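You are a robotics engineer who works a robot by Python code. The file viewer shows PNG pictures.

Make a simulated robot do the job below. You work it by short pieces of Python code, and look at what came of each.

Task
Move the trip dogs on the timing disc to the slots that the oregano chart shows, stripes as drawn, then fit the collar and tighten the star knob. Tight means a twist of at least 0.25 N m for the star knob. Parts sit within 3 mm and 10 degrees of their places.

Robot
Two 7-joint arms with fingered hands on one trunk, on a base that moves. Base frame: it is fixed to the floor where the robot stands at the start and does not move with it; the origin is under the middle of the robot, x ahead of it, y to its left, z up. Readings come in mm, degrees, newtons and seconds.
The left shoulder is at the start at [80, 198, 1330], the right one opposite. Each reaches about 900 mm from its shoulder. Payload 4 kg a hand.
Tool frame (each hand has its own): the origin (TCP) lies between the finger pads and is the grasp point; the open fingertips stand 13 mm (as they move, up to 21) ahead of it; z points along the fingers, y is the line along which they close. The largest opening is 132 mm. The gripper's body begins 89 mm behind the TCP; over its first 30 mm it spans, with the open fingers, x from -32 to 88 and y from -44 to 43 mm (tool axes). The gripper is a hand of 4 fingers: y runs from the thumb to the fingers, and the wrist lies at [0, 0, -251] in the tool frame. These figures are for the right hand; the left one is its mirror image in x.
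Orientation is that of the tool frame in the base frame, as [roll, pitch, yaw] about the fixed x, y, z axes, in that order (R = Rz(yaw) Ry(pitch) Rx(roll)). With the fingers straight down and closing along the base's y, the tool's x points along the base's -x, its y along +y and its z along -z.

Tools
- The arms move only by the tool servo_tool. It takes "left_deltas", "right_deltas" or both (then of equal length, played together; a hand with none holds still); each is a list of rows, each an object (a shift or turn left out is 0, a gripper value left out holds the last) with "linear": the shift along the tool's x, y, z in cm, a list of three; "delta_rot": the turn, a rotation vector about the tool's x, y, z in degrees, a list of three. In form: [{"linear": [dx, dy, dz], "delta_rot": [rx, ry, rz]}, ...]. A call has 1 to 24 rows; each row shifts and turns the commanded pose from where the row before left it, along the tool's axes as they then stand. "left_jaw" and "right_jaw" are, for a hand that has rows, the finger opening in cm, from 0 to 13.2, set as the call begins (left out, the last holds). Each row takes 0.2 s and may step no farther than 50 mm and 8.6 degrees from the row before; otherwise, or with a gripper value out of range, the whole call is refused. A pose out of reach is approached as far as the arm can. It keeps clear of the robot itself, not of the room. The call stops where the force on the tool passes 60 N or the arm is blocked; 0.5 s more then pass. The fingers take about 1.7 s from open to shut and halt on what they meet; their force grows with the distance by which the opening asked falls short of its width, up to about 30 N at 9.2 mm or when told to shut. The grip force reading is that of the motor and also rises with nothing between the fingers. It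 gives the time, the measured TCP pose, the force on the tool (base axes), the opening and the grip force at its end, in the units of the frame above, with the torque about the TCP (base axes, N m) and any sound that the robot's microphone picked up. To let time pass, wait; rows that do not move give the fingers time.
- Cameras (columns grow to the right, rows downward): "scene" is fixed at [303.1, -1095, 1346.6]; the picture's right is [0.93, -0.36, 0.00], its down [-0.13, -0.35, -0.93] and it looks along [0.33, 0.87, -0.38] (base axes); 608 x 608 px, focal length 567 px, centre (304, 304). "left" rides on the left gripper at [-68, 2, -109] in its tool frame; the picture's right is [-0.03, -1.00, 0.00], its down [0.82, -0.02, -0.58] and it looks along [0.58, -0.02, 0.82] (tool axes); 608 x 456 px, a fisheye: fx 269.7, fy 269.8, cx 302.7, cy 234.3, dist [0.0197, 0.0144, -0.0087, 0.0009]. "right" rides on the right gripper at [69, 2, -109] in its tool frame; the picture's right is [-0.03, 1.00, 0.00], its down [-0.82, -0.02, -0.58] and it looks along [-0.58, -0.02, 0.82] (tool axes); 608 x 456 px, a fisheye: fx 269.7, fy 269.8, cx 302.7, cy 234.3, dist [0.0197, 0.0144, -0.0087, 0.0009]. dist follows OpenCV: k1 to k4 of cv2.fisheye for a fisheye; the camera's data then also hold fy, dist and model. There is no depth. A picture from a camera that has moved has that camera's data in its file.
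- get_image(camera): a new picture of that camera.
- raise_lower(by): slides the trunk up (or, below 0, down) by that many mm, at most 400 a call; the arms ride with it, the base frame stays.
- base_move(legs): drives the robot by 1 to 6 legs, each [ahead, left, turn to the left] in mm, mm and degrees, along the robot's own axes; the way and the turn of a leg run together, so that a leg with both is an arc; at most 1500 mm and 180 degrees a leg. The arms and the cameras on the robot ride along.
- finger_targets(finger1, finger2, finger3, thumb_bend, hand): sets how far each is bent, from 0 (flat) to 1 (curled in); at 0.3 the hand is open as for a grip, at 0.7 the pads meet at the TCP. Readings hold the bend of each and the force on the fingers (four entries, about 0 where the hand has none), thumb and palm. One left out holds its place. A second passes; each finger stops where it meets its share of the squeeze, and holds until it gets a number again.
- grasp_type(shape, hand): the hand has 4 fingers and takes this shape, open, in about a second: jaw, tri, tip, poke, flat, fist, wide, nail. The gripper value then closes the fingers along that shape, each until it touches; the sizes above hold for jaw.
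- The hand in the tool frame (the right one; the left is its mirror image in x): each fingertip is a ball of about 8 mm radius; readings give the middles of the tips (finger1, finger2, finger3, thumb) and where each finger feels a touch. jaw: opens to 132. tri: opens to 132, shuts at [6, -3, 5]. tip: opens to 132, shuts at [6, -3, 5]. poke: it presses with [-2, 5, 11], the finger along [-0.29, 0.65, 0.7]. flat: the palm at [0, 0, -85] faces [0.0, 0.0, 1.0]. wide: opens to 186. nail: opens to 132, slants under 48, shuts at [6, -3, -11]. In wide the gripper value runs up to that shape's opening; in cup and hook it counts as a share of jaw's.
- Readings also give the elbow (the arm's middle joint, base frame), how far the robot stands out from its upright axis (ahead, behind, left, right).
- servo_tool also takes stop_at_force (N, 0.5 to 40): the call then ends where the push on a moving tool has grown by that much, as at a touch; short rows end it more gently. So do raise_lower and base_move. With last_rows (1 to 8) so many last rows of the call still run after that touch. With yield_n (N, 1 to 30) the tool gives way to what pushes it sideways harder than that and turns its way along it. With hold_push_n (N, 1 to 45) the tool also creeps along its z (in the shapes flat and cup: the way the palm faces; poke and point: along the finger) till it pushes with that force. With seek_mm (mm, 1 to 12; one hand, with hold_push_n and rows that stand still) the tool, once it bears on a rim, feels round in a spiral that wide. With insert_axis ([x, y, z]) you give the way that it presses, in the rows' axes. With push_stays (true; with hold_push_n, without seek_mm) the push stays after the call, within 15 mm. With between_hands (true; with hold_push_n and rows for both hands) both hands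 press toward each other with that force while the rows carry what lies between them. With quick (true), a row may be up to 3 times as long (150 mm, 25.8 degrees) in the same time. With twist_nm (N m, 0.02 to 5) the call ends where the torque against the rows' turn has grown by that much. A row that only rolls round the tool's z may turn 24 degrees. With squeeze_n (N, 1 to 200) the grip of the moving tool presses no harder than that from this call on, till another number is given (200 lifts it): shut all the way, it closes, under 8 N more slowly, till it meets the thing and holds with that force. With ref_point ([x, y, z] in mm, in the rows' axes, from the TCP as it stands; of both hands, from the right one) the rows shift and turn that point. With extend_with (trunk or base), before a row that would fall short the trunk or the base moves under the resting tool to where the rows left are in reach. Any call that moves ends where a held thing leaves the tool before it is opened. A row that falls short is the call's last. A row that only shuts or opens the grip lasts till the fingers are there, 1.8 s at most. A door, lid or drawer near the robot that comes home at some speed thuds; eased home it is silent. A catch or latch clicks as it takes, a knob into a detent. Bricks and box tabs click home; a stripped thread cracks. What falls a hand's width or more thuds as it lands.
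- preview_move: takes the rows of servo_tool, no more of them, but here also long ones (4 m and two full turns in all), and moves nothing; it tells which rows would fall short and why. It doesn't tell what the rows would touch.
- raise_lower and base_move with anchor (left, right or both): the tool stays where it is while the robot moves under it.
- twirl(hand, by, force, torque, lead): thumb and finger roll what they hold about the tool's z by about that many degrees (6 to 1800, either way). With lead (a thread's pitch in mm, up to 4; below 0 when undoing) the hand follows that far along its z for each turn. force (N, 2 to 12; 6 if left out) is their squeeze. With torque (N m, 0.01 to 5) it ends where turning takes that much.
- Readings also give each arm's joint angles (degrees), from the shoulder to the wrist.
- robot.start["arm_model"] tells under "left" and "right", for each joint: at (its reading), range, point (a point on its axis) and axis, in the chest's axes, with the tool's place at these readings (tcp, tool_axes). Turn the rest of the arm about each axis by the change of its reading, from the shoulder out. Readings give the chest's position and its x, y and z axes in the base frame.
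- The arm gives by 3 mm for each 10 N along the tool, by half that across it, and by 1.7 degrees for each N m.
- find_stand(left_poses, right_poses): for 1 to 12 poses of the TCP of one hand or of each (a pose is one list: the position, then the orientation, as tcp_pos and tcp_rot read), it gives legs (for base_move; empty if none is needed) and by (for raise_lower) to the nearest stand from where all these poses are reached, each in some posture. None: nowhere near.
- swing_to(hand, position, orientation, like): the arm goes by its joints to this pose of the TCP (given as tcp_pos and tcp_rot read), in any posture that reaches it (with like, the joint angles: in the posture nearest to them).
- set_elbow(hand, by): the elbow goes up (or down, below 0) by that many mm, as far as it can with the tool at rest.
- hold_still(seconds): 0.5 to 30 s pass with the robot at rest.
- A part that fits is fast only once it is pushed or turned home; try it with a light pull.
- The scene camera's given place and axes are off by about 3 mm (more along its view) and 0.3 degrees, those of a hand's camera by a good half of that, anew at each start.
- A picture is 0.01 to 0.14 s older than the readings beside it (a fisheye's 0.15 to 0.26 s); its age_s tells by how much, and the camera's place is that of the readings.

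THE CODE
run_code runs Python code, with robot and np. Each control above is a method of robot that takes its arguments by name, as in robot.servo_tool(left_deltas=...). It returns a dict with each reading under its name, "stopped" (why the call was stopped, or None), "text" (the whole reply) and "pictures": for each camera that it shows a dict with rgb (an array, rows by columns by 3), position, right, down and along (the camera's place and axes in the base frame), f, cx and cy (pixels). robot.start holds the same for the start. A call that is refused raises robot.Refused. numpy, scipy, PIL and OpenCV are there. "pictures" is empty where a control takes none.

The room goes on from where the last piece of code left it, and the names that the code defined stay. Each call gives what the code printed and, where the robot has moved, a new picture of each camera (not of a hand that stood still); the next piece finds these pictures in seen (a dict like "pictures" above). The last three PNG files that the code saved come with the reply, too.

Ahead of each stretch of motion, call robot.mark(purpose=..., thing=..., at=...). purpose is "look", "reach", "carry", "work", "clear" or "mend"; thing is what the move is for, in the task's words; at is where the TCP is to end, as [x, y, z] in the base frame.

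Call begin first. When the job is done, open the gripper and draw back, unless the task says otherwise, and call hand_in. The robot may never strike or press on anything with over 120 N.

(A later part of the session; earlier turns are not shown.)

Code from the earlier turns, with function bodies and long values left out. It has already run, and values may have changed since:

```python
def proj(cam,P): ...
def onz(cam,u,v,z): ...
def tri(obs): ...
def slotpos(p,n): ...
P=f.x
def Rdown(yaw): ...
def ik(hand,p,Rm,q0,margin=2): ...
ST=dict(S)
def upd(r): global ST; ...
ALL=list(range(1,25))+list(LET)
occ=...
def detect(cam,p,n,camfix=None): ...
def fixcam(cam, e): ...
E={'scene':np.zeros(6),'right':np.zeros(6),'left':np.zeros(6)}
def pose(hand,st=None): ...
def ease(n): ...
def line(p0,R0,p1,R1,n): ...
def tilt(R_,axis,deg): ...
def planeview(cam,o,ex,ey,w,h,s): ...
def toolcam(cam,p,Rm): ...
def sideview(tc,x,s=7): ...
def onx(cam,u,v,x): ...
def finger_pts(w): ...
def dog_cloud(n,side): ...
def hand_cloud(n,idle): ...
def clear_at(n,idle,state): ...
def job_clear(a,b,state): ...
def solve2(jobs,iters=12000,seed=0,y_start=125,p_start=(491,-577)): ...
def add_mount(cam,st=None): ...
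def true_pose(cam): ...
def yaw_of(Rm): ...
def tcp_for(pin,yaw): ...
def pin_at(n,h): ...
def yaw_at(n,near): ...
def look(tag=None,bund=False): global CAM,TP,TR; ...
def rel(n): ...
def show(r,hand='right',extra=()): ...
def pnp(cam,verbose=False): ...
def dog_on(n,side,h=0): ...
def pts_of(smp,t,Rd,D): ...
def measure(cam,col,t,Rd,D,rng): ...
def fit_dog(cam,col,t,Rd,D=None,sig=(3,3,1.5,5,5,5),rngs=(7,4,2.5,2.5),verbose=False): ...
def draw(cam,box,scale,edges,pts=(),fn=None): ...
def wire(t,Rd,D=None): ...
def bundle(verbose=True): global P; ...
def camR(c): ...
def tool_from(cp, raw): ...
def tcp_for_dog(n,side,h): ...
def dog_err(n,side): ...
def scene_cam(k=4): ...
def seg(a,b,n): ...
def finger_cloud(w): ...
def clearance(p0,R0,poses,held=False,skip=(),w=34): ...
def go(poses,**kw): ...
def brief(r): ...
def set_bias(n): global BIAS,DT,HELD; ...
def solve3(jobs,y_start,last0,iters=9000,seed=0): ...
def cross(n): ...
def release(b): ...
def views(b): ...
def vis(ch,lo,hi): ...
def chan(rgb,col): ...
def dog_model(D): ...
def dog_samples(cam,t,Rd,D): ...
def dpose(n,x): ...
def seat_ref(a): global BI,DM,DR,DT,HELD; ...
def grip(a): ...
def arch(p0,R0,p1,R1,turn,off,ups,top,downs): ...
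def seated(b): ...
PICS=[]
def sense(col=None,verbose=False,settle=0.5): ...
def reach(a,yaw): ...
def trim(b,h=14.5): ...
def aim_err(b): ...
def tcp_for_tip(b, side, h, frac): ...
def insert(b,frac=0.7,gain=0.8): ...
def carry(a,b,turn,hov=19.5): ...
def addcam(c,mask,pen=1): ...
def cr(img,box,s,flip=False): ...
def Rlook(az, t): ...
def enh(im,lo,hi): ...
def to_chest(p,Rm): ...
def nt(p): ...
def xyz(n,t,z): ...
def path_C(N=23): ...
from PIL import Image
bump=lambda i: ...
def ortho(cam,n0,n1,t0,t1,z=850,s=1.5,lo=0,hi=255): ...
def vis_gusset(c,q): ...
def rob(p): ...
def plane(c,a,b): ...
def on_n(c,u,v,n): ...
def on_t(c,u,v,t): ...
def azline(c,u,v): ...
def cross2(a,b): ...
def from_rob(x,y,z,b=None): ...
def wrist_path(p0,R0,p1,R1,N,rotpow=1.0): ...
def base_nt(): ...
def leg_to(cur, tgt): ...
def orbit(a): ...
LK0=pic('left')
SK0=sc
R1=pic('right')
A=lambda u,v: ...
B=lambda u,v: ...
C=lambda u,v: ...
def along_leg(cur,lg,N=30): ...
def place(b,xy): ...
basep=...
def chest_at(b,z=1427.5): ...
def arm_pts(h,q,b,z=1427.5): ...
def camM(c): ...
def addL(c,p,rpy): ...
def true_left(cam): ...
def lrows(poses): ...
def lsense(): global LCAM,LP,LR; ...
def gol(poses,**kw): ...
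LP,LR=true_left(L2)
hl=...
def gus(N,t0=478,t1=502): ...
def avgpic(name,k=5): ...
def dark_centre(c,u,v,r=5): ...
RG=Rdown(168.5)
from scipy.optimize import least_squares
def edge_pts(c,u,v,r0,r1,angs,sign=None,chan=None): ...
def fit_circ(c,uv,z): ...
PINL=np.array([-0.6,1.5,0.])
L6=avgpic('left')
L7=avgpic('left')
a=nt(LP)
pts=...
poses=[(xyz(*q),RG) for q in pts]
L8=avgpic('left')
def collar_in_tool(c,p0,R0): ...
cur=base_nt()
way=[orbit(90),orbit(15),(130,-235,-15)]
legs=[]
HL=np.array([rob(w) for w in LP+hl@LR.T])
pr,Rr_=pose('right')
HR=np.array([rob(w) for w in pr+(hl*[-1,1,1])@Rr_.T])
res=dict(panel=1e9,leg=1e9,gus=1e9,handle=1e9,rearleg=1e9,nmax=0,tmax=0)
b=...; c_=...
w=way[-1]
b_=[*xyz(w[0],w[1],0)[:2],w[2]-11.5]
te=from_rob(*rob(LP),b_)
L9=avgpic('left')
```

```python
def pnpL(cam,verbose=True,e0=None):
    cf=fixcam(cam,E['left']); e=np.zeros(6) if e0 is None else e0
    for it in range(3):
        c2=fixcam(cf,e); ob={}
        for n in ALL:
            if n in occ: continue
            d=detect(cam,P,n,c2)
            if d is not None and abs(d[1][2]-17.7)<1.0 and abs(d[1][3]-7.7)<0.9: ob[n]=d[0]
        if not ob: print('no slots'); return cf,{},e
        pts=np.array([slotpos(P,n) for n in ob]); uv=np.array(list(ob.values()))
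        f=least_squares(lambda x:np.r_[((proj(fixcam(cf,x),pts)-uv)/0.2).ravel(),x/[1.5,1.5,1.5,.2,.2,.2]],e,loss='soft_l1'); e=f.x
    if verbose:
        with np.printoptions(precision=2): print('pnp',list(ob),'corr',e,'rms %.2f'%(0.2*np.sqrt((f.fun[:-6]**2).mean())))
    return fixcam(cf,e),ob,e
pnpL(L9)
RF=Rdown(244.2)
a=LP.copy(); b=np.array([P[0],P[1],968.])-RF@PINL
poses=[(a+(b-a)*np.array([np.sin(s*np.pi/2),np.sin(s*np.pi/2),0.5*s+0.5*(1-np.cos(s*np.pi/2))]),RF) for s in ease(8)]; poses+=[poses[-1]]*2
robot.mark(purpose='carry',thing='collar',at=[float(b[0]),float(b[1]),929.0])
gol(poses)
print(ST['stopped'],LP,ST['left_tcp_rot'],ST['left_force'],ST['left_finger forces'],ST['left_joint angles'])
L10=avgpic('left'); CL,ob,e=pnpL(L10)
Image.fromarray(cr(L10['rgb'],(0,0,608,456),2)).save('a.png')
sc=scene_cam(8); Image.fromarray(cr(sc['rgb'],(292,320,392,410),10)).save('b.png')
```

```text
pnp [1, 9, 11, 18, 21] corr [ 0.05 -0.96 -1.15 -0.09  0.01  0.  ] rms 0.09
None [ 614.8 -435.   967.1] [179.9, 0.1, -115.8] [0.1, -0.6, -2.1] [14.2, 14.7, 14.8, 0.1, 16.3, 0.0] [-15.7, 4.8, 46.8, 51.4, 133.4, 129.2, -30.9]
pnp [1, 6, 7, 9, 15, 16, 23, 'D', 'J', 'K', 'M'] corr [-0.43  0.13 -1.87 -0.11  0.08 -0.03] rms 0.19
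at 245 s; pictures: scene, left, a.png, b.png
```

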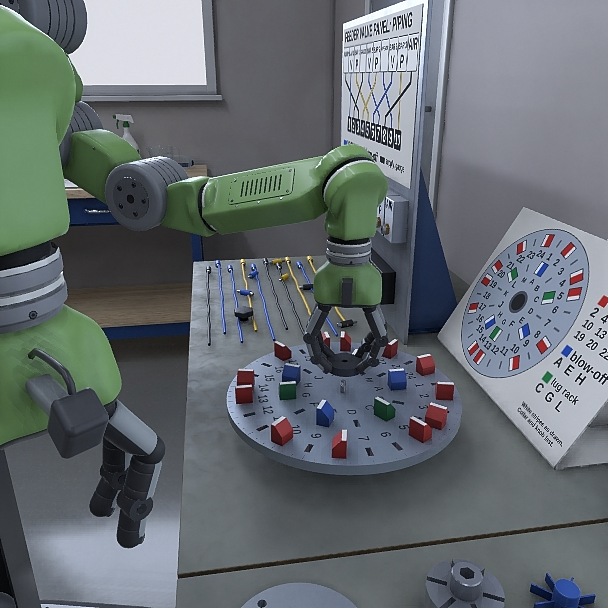

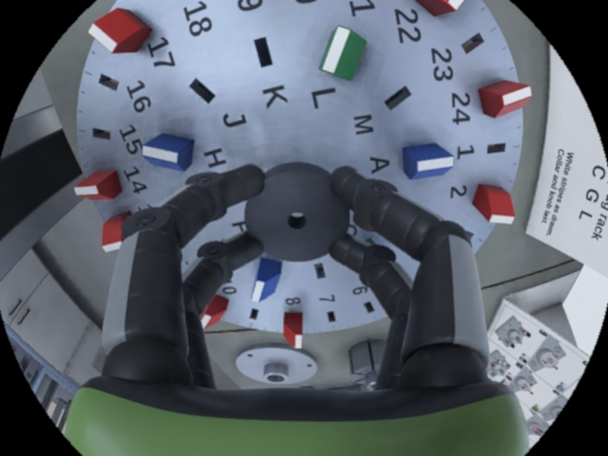

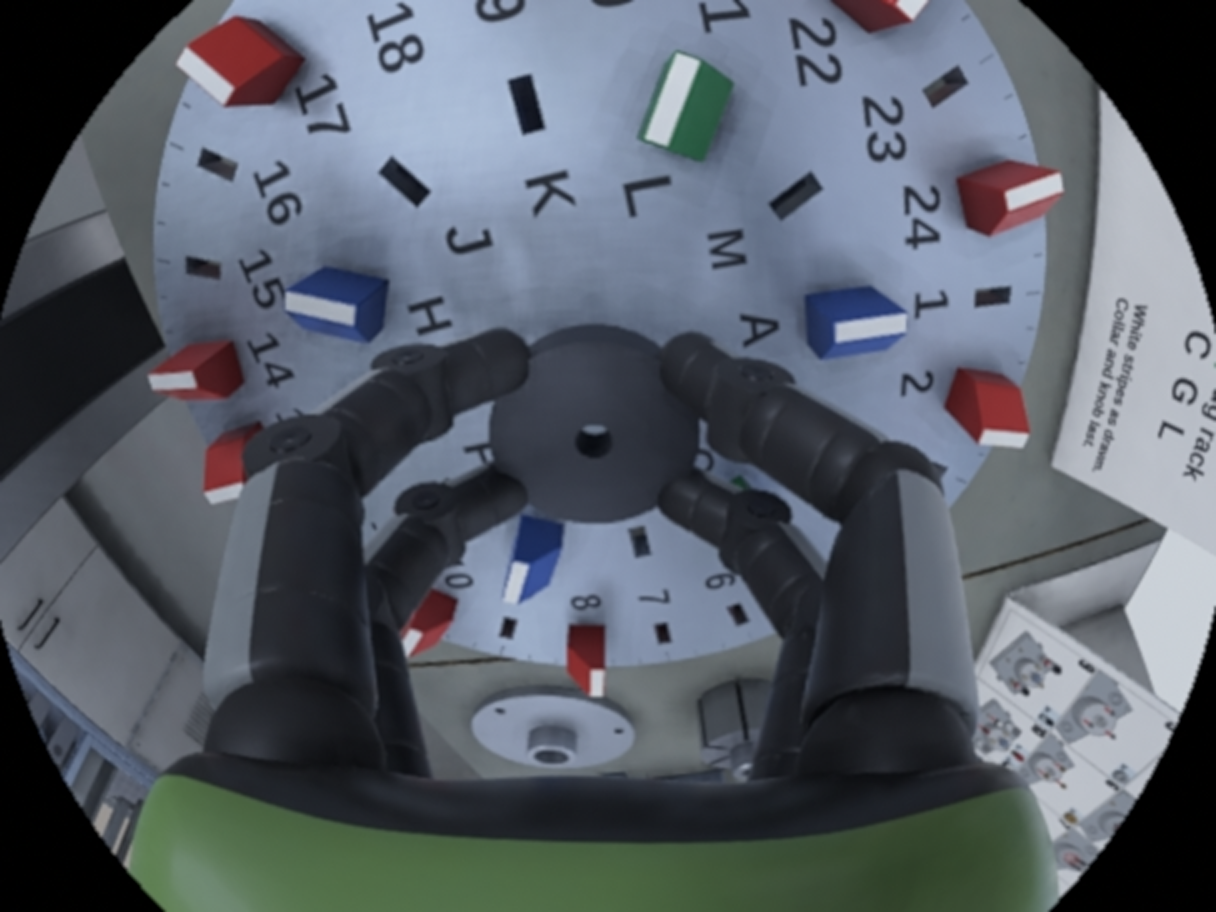

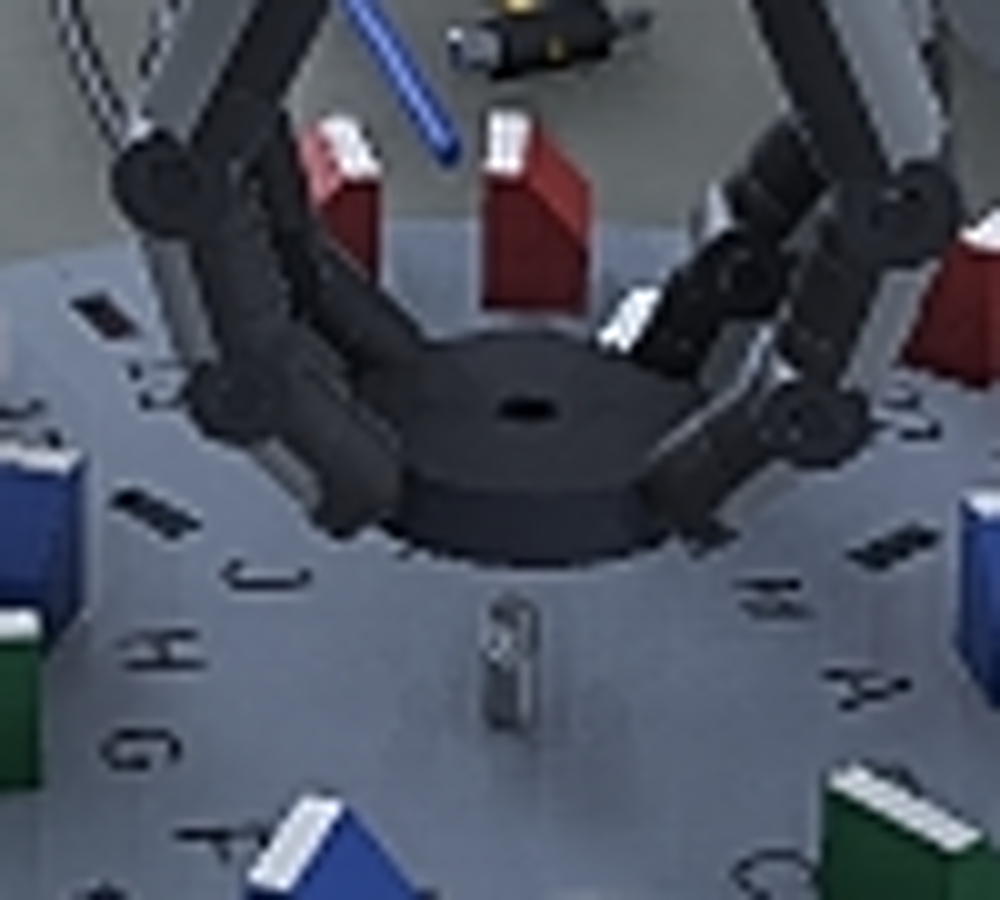

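```python
np.set_printoptions(precision=2)
# collar in the left camera: top-face circle of radius 26 + hole centre
ot=np.vstack([edge_pts(L10,297,215,42,52,range(62,119,7),1),edge_pts(L10,297,215,47,57,[174,180,186],1)])
hb=np.vstack([edge_pts(L10,297,221,5,12,range(0,181,15),1),edge_pts(L10,297,221,5,12,range(245,296,10),-1)])
for z in (963,964,965,966,967,968):
    y,s2=fit_circ(CL,hb,z)
    W=np.array([onz(CL,*q,z) for q in ot]); print(z,'hole-P',nt(np.r_[y[:2]-P[:2],0])[:2],'r',round(y[2],2),'outer r',np.hypot(*(W[:,:2]-y[:2]).T).round(1))
# scene: local correction on slots
def slot_px(c,n,r=5):
    u,v=proj(c,slotpos(P,n)); return np.array(dark_centre(c,u,v,r))-[u,v]
ds=np.array([slot_px(sc,n,6) for n in ['J','M','D','F','B']]); print(ds)
hs=np.array(dark_centre(sc,344.3,360.3,4)); print(hs)
d0=np.median(ds,0)
y,_=fit_circ(CL,hb,965); hl_=proj(CL,np.r_[y[:2],965])
p,e=tri([(CL,*hl_),(sc,*(hs-d0))]); print('tri',nt(p-P[:3]),e)
print('stud px base/top',proj(sc,P[:3])+d0,proj(sc,P[:3]+[0,0,20])+d0)
# stud in right-camera pictures
tiles=[]
for c in PICS:
    u,v=proj(c,P[:3]+[0,0,10])
    if 40<u<568 and 40<v<165 :
        box=(int(u)-25,int(v)-25,int(u)+25,int(v)+25)
        ed=[(P[:3]+[4*np.cos(a),4*np.sin(a),h],P[:3]+[4*np.cos(a+.4),4*np.sin(a+.4),h]) for a in np.arange(0,6.3,.4) for h in (0,18)]
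        tiles.append(draw(c,box,7,ed))
print(len(tiles))
while len(tiles)%4: tiles.append(np.zeros_like(tiles[0]))
Image.fromarray(np.vstack([np.hstack(tiles[i:i+4]) for i in range(0,min(12,len(tiles)),4)])).save('a.png')
```

```text
963 hole-P [ 0.81 -1.75] r 4.78 outer r [27.  26.9 27.1 27.2 27.1 27.2 27.1 26.8 26.1 26.8 26.6 26.6]
964 hole-P [ 0.97 -1.14] r 4.74 outer r [26.8 26.7 26.8 27.  26.8 26.9 26.9 26.6 25.9 26.6 26.3 26.4]
965 hole-P [ 1.14 -0.53] r 4.7 outer r [26.5 26.5 26.6 26.7 26.6 26.7 26.7 26.4 25.7 26.3 26.1 26.2]
966 hole-P [1.31 0.08] r 4.65 outer r [26.3 26.2 26.3 26.5 26.4 26.5 26.4 26.1 25.5 26.1 25.9 25.9]
967 hole-P [1.47 0.7 ] r 4.61 outer r [26.  26.  26.1 26.3 26.1 26.2 26.2 25.9 25.2 25.9 25.6 25.7]
968 hole-P [1.64 1.31] r 4.57 outer r [25.8 25.8 25.9 26.  25.9 26.  26.  25.7 25.  25.6 25.4 25.5]
[[-0.14 -0.03]
 [-0.2   0.11]
 [-0.46 -0.1 ]
 [-0.05  0.05]
 [-0.71  0.87]]
[344.3  360.51]
tri [ 1.6   0.45 51.06] [0.19055353462634728, 0.1905535346262918]
stud px base/top [342.29 391.61] [342.62 379.69]
0
Traceback (most recent call last):
  File "code121", line 27, in <module>
    Image.fromarray(np.vstack([np.hstack(tiles[i:i+4]) for i in range(0,min(12,len(tiles)),4)])).save('a.png')
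                    ~~~~~~~~~^^^^^^^^^^^^^^^^^^^^^^^^^^^^^^^^^^^^^^^^^^^^^^^^^^^^^^^^^^^^^^^^^^
ValueError: need at least one array to concatenate
at 245 s; pictures: none, as the robot has not moved
```

```python
tiles=[]
for i,c in enumerate(PICS):
    u,v=proj(c,P[:3]+[0,0,10])
    if 30<u<578 and 30<v<350 and c['rgb'][int(v)-8:int(v)+8,int(u)-8:int(u)+8].mean()>105:
        box=(int(u)-20,int(v)-20,int(u)+20,int(v)+20)
        ed=[(P[:3]+[4*np.cos(a),4*np.sin(a),h],P[:3]+[4*np.cos(a+.4),4*np.sin(a+.4),h]) for a in np.arange(0,6.3,.4) for h in (0,19)]
        tiles.append(draw(c,box,9,ed))
print(len(tiles))
while len(tiles)%4: tiles.append(np.zeros_like(tiles[0]))
Image.fromarray(np.vstack([np.hstack(tiles[i:i+4]) for i in range(0,min(12,len(tiles)),4)])).save('a.png')
```

```text
13
at 245 s; pictures: a.png
```

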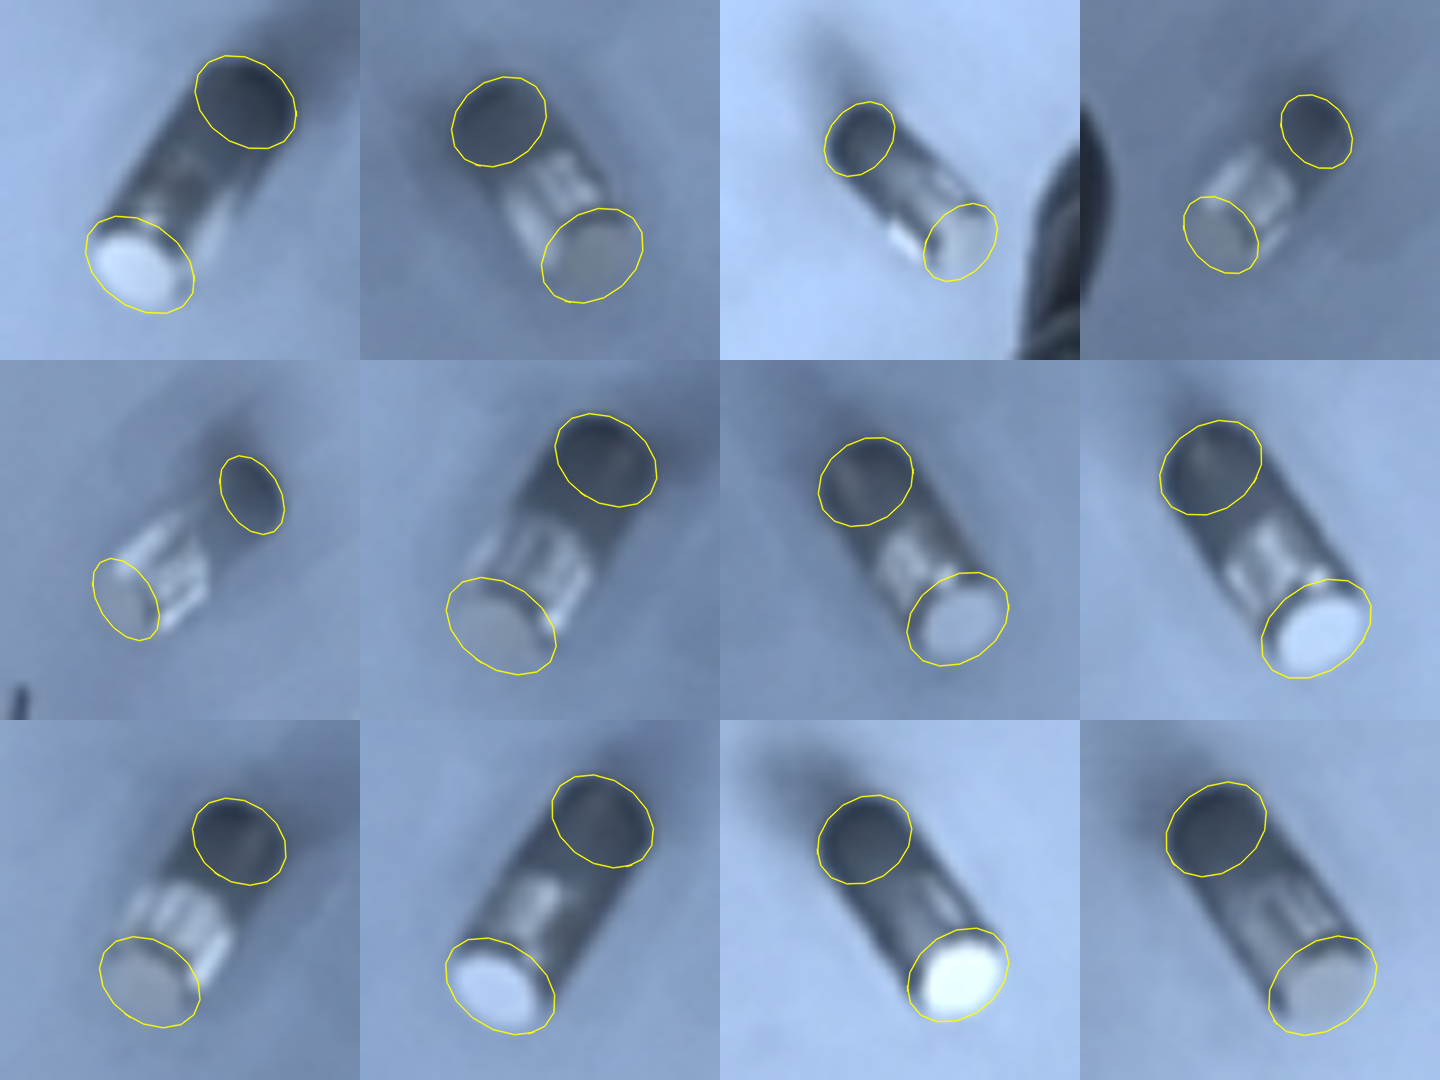

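```python
def collar_off(c):
    CL,ob,e=pnpL(c)
    hb=np.vstack([edge_pts(c,297,221,5,12,range(0,181,15),1),edge_pts(c,297,221,5,12,[200,340],1)])
    pc=CL['position']+camM(CL)@CHOLE
    return pc-P[:3],CL
CHOLE=camM(CL).T@(p-CL['position'])   # hole centre (top face) in camera axes
off=p-P[:3]
tgt=LP+np.array([-off[0],-off[1],-16])
poses=[(LP+(tgt-LP)*np.array([s2,s2,s]),LR) for s,s2 in ((.45,.7),(.85,1),(1,1),(1,1),(1,1))]
gol(poses)
L11=avgpic('left'); off,CL=collar_off(L11); print('off',nt(off),ST['left_force'])
sc=scene_cam(8); hs=np.array(dark_centre(sc,*proj(sc,P[:3]+off),4)); print(hs-d0,proj(sc,P[:3]+off))
Image.fromarray(cr(sc['rgb'],(292,320,392,410),10)).save('b.png')
Image.fromarray(enh(cr(L11['rgb'],(220,140,380,280),6),0,200)).save('a.png')
```

```text
pnp [1, 6, 7, 9, 15, 16, 23, 'D', 'J', 'K', 'M'] corr [-0.45  0.05 -0.8   0.02 -0.01  0.07] rms 0.17
off [-0.5   0.16 35.53] [-0.1, -0.3, -1.7]
[342.93 370.22] [342.72 370.2 ]
at 247 s; pictures: scene, left, b.png, a.png
```

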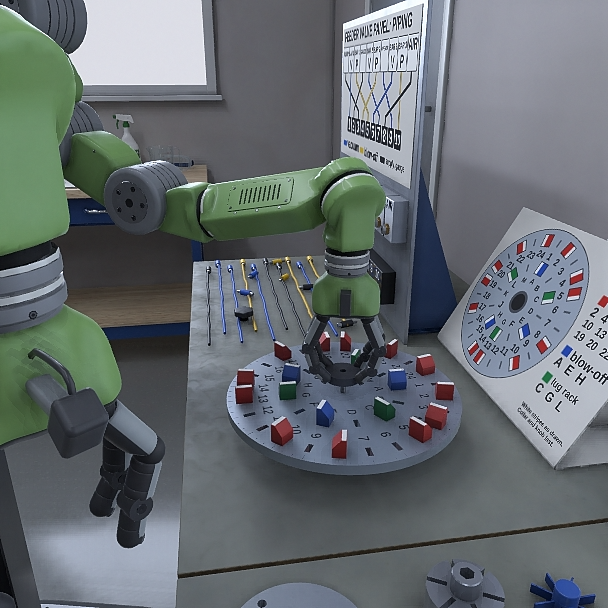

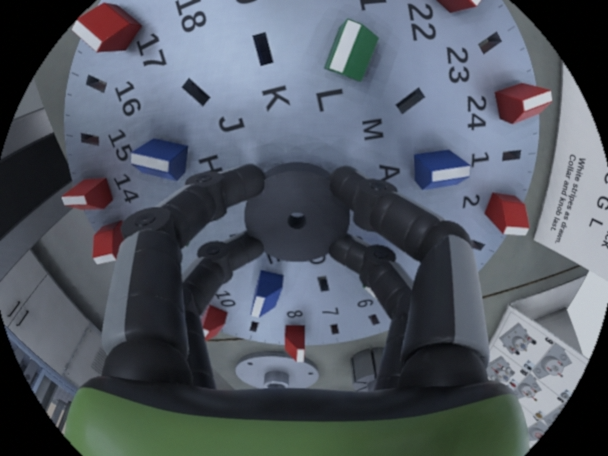

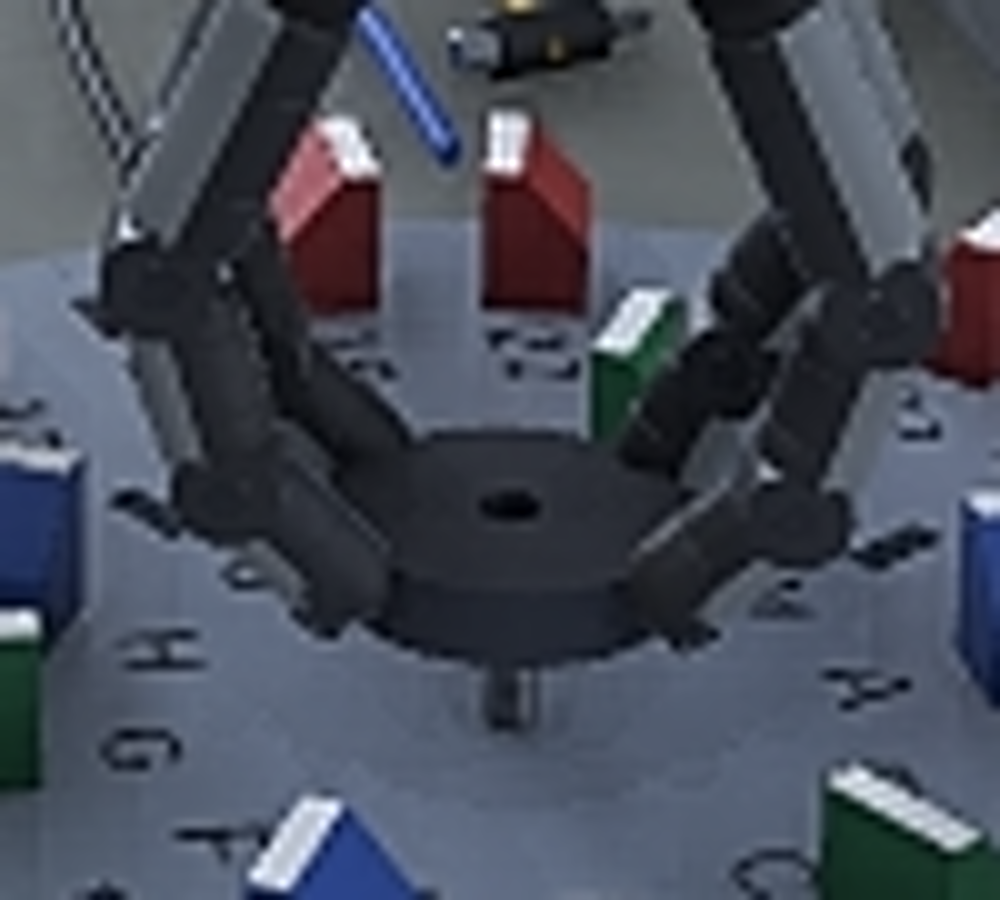

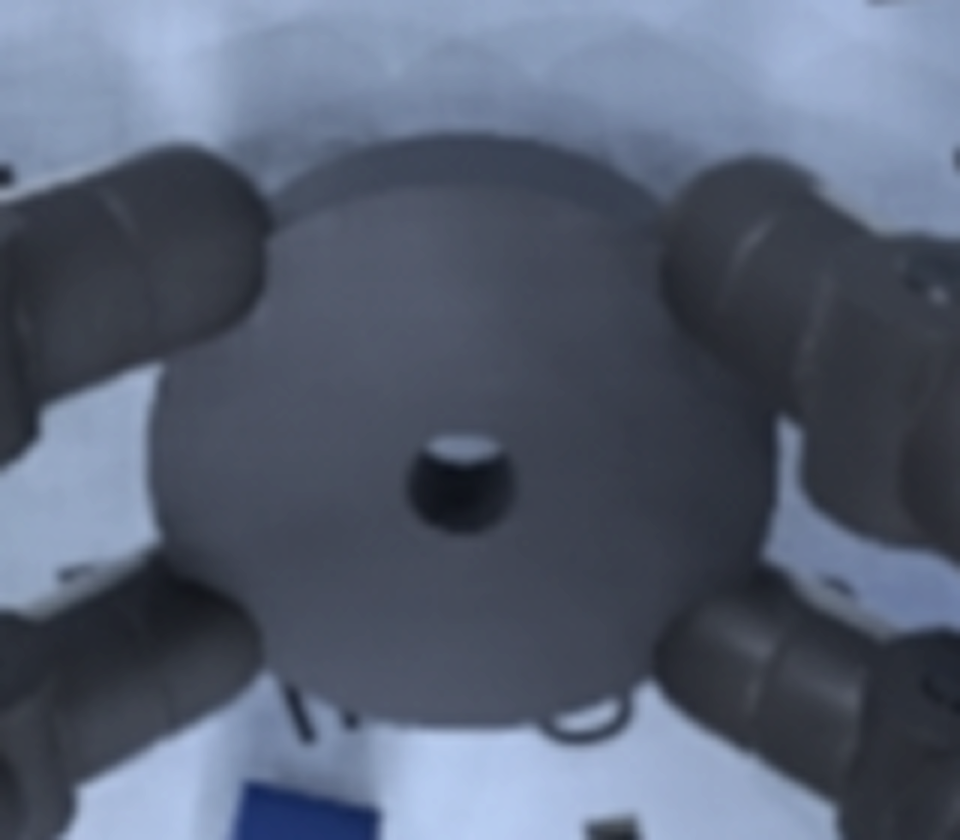

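```python
z0=LP[2]; sh=xyz(0.35,-0.15,0)
poses=[(LP+sh+[0,0,-d],LR) for d in (3,6,9,13,17,20.5,23,24.5)]
gol(poses,stop_at_force=5)
print(ST['stopped'],LP,z0-LP[2],ST['left_force'],ST['left_finger forces'])
L12=avgpic('left'); off,CL=collar_off(L12); print('off',nt(off))
sc=scene_cam(8)
Image.fromarray(cr(sc['rgb'],(292,320,392,410),10)).save('b.png')
Image.fromarray(enh(cr(L12['rgb'],(220,140,380,280),6),0,200)).save('a.png')
```

```text
stopped in row 6 (left hand): the force on the tool changed by as much as was asked; the commanded pose now lies on the row's line, as far along as the tool got [ 613.73 -436.65  939.61] 12.928073764785836 [1.1, 1.5, -1.4] [14.7, 14.4, 14.8, 0.1, 16.8, 0.1]
pnp [1, 3, 6, 7, 9, 15, 16, 23, 'D', 'J', 'K', 'M'] corr [-0.97 -0.35 -2.38 -0.06  0.01 -0.02] rms 0.17
off [ 0.43 -0.47 23.66]
at 249 s; pictures: scene, left, b.png, a.png
```

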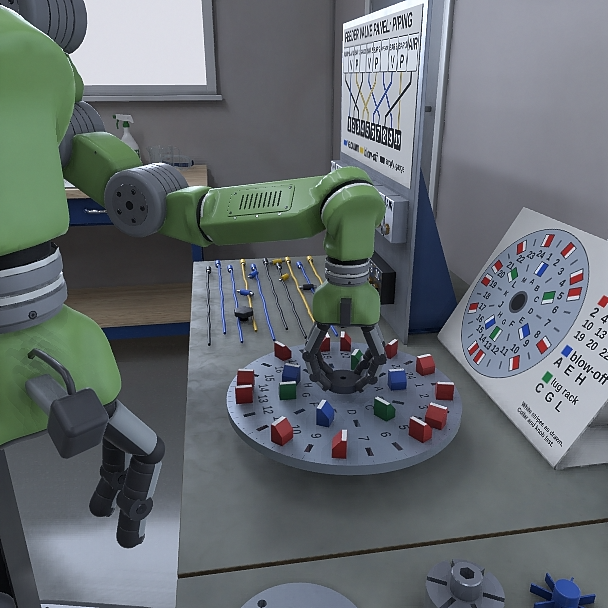

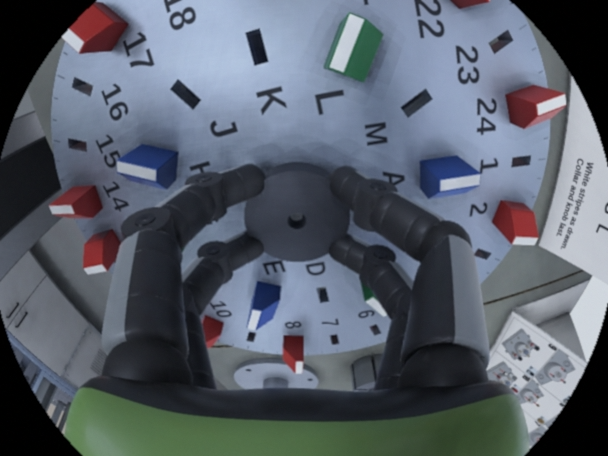

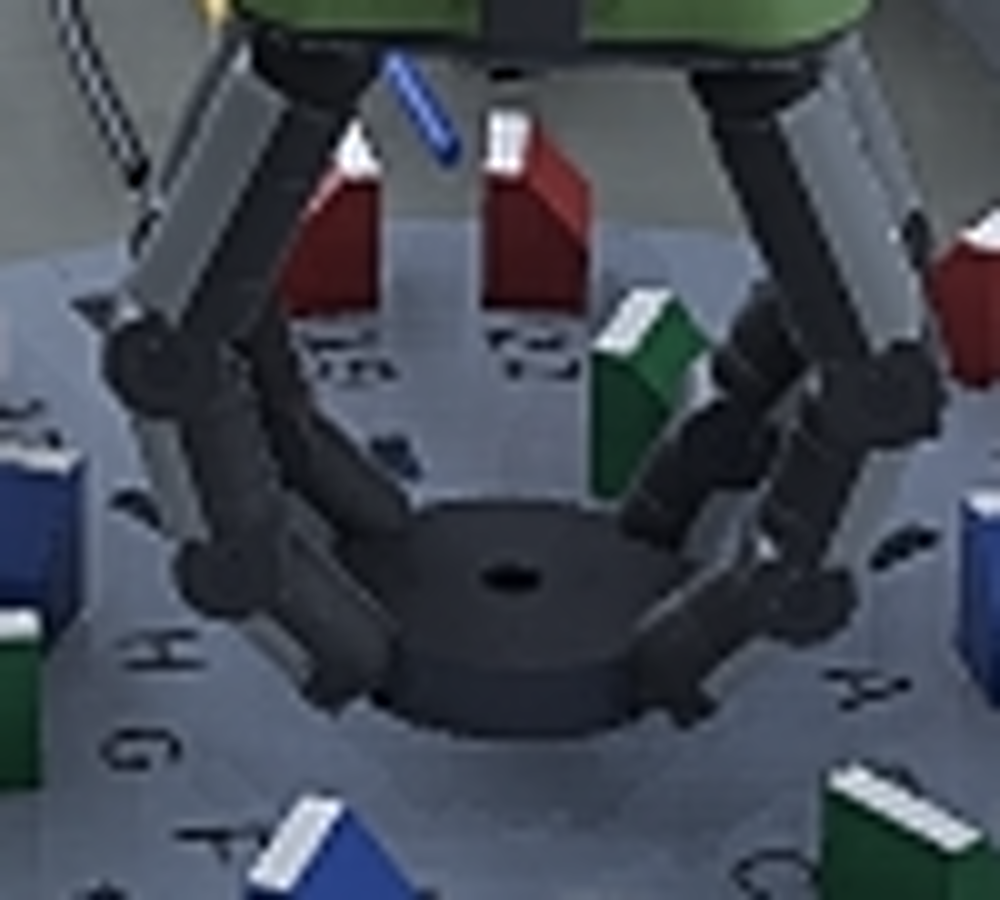

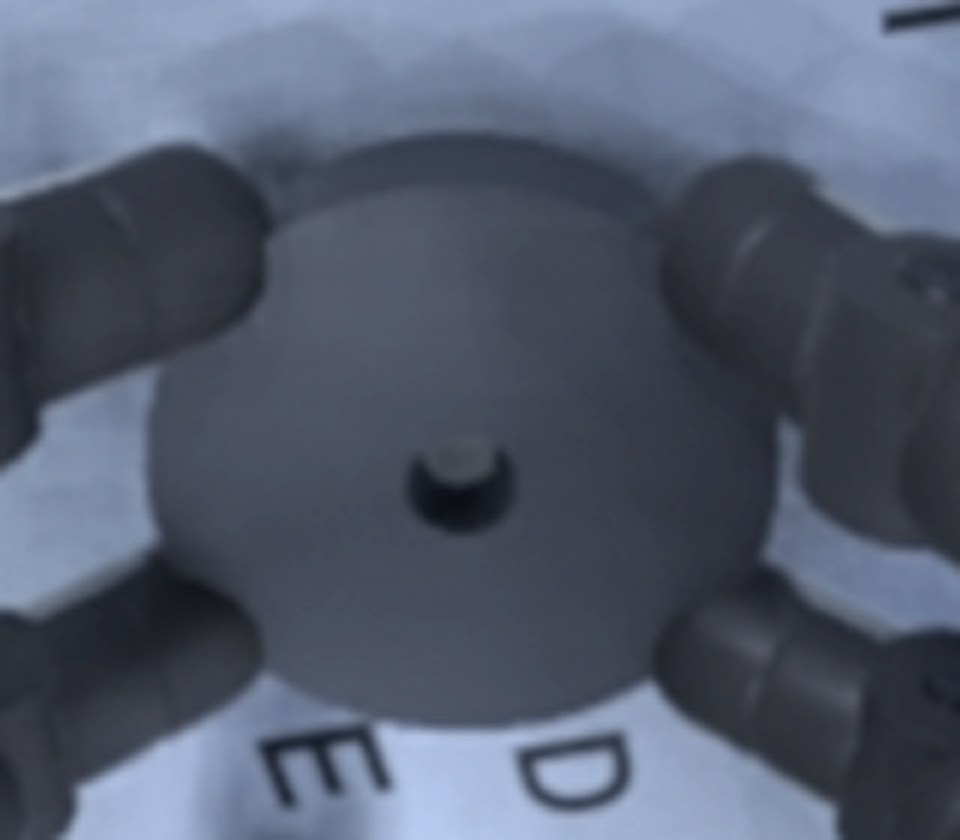

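```python
z0=LP[2]; sh=xyz(-0.2,0.5,0)
poses=[(LP+sh+[0,0,-d],LR) for d in (2,5,8,10.5,12,13)]
gol(poses,stop_at_force=10)
print(ST['stopped'],LP,z0-LP[2],ST['left_force'],ST['left_finger forces'])
L12=avgpic('left'); off,CL=collar_off(L12); print('off',nt(off))
sc=scene_cam(8)
Image.fromarray(cr(sc['rgb'],(292,320,392,410),10)).save('b.png')
Image.fromarray(enh(cr(L12['rgb'],(220,140,380,280),6),0,200)).save('a.png')
```

```text
None [ 613.22 -435.75  927.57] 12.040842930619647 [0.6, 0.9, 1.0] [15.2, 14.9, 14.7, 0.0, 16.8, 0.0]
pnp [1, 3, 6, 7, 15, 16, 23, 'D', 'J', 'K', 'M'] corr [-0.71  0.09 -2.3  -0.18 -0.05 -0.07] rms 0.12
off [-0.29 -0.37 11.9 ]
at 250 s; pictures: scene, left, b.png, a.png
```

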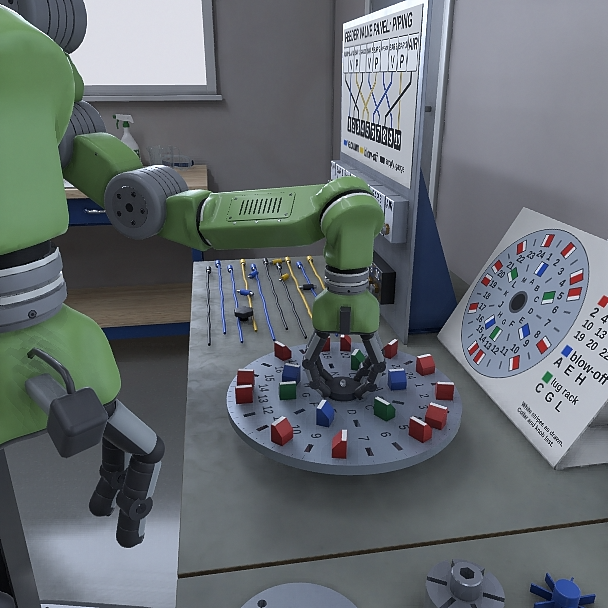

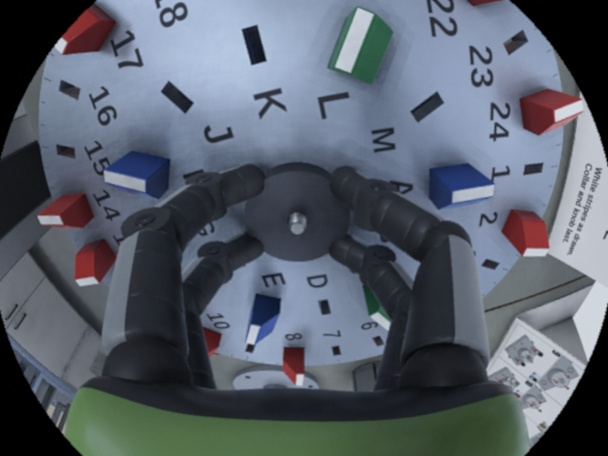

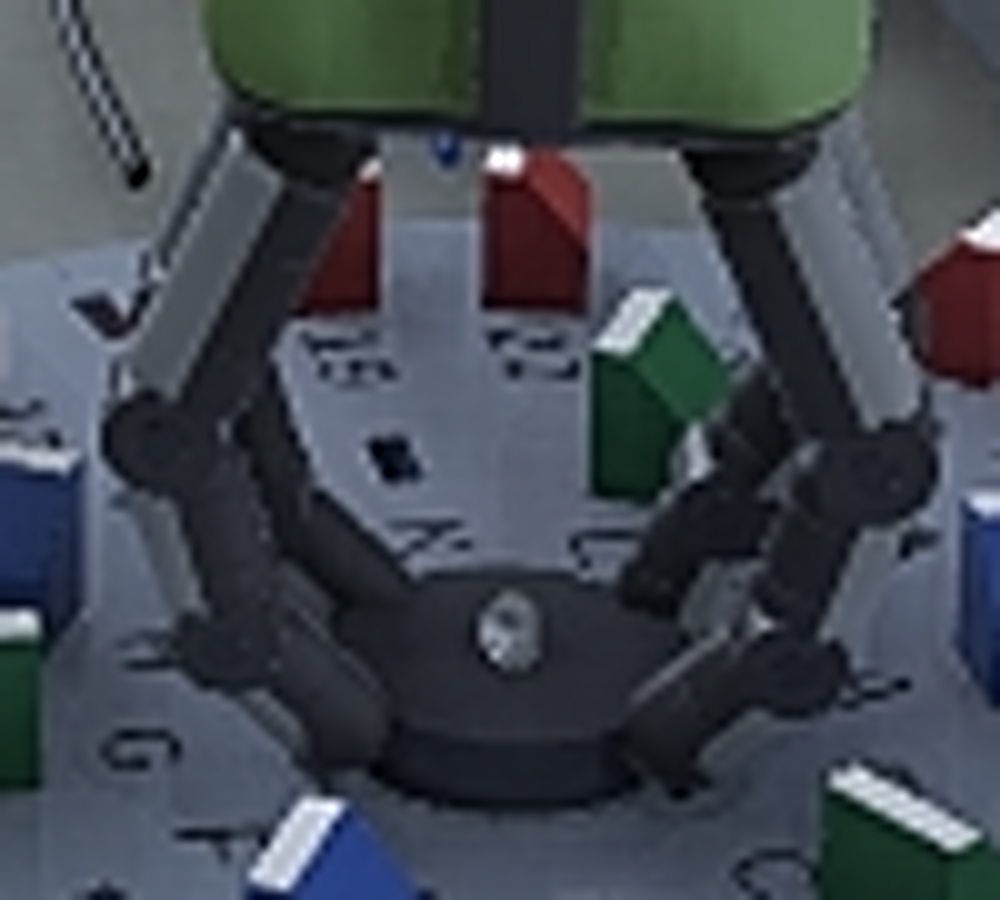

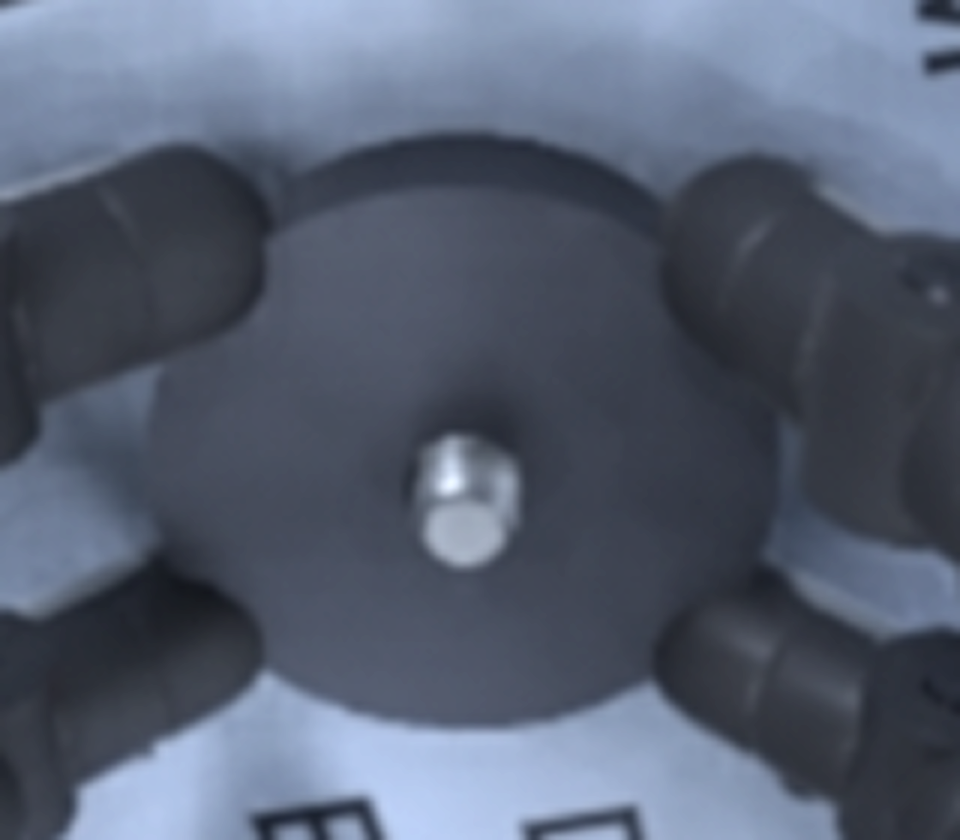

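```python
Image.fromarray(np.hstack([enh(cr(LK0['rgb'],(196,64,256,124),10),0,160),enh(cr(SK0['rgb'],(223,293,263,333),15),0,160)])).save('a.png')
Image.fromarray(enh(cr(R1['rgb'],(80,0,140,50),10),0,160)).save('b.png')
print(LK0['position'],R1['position'])
```

```text
[ 596.1  -62.7 1158.1] [ 349.3  153.  1195.6]
at 250 s; pictures: a.png, b.png
```

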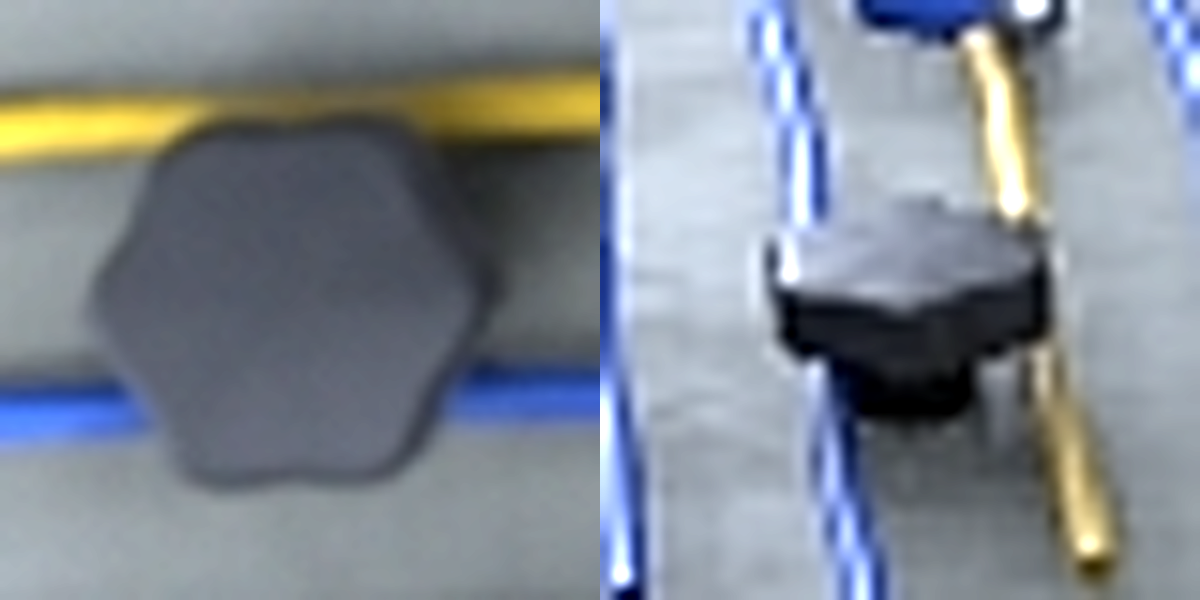

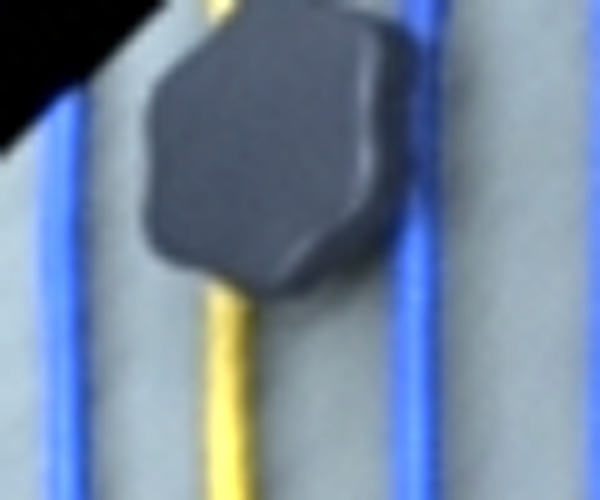

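```python
LKf=fixcam(fixcam(LK0,E['left']),np.array([-0.6,0,-1.8,-0.08,0.02,0])); R1f=fixcam(R1,E['right'])
A=lambda u,v:(196+u/10-.5,64+v/10-.5); S_=lambda u,v:(223+(u-600)/15-.5,293+v/15-.5); B=lambda u,v:(80+u/10-.5,v/10-.5)
p,e=tri([(LKf,*A(287,302)),(SK0,*S_(908,258)),(R1f,*B(258,140))]); print('top',nt(p),e); KN=p
lob=[nt(onz(LKf,*A(*q),p[2])) for q in [(88,305),(190,122),(390,122),(484,295),(392,478),(198,484)]]
c=np.mean(lob,0); print(c,[ (round(np.hypot(*(q-c)[:2]),1),round(np.degrees(np.arctan2(*(q-c)[1::-1])))) for q in lob])
print('valleys',[round(np.hypot(*(nt(onz(LKf,*A(*q),p[2]))-c)[:2]),1) for q in [(288,124),(295,482)]])
tK=nt(p)[1]
print('front lobe top/bottom',on_t(SK0,*S_(900,312),tK-21),on_t(SK0,*S_(900,378),tK-21),'hub bottom',on_t(SK0,*S_(908,418),tK-10),'hub w',on_t(SK0,*S_(840,395),tK),on_t(SK0,*S_(976,395),tK))
print('tubes',nt(onz(LKf,*A(30,130),855)),nt(onz(LKf,*A(30,412),855)))
```

```text
top [567.36 136.15 873.14] [2.4704139724720933, 1.1227646723821558, 2.6674673978257073]
[569.65 137.19 873.14] [(np.float64(22.1), 88), (np.float64(22.0), 26), (np.float64(21.8), -32), (np.float64(20.9), -91), (np.float64(22.2), -152), (np.float64(22.3), 150)]
valleys [np.float64(18.9), np.float64(19.6)]
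front lobe top/bottom [564.57 115.15 874.7 ] [564.14 115.15 864.46] hub bottom [565.53 126.15 853.37] hub w [556.27 136.15 853.39] [576.04 136.15 851.98]
tubes [589.51 171.44 855.  ] [556.92 173.83 855.  ]
at 250 s; pictures: none, as the robot has not moved
```

```python
KN=xyz(568.3,136.5,874); RK=Rdown(346.5)
a=LP.copy(); b=KN+[0,0,46]-RK@PINL
poses=[(a,LR)]*3+[(a+[0,0,6],LR),(a+[0,0,20],LR),(a+[0,0,38],Rdown(247))]
y0=247
for s in ease(14):
    q=a+(b-a)*s; q[2]=a[2]+38+(b[2]-a[2]-38)*s**3+32*np.sin(np.pi*s**0.75)
    poses.append((q,Rdown(y0+(346.5-y0)*s)))
poses+=[poses[-1]]*2
rows=lrows(poses); print(len(rows),max(np.linalg.norm(r['linear']) for r in rows),max(np.linalg.norm(r['delta_rot']) for r in rows))
print([(round(np.hypot(*(p[:2]-P[:2]))),round(p[2])) for p,_ in poses])
print(robot.preview_move(left_deltas=rows)['text'])
```

```text
22 3.7914748683449915 7.595419847328282
[(1, 928), (1, 928), (1, 928), (1, 934), (1, 948), (1, 966), (18, 975), (53, 984), (88, 991), (123, 994), (158, 995), (193, 994), (228, 990), (263, 985), (298, 977), (333, 968), (368, 956), (403, 943), (438, 929), (458, 920), (458, 920), (458, 920)]
every row is in reach
left fingertips at the last pose, as now bent (base frame): [[562.0, 5.0, 912.0], [596.0, -6.0, 912.0], [608.0, 41.0, 913.0], [572.0, 47.0, 912.0]]
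at 250 s; pictures: scene
```

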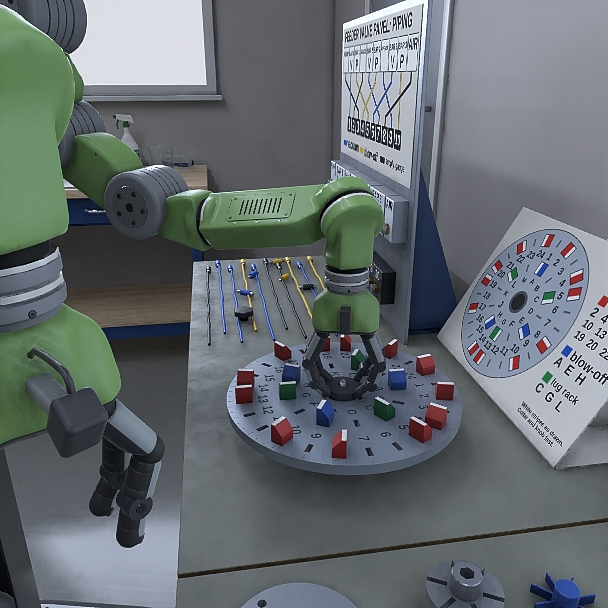

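```python
robot.mark(purpose='clear',thing='collar',at=[float(v) for v in poses[5][0]])
robot.mark(purpose='reach',thing='star knob',at=[float(v) for v in KN])
gol(poses,left_jaw=5.2)
print(ST['stopped'],nt(LP),ST['left_tcp_rot'],ST['left_force'],ST['left_width'],ST['left_joint angles'],ST['left_fingertips'])
L13=avgpic('left'); Image.fromarray(enh(cr(L13['rgb'],(150,80,460,320),4),0,200)).save('a.png')
sc=scene_cam(8); Image.fromarray(cr(sc['rgb'],(200,240,480,480),4)).save('b.png')
```

```text
None [568.49 140.28 915.95] [179.7, 0.3, -13.6] [-0.5, -0.6, 0.2] 53.3 [49.6, -17.4, 42.4, 78.3, 132.8, 130.5, 5.1] [[-17.7, 34.3, 5.1], [17.8, 34.6, 4.6], [18.2, -34.4, 4.9], [-19.2, -34.0, 5.0]]
at 256 s; pictures: scene, left, a.png, b.png
```

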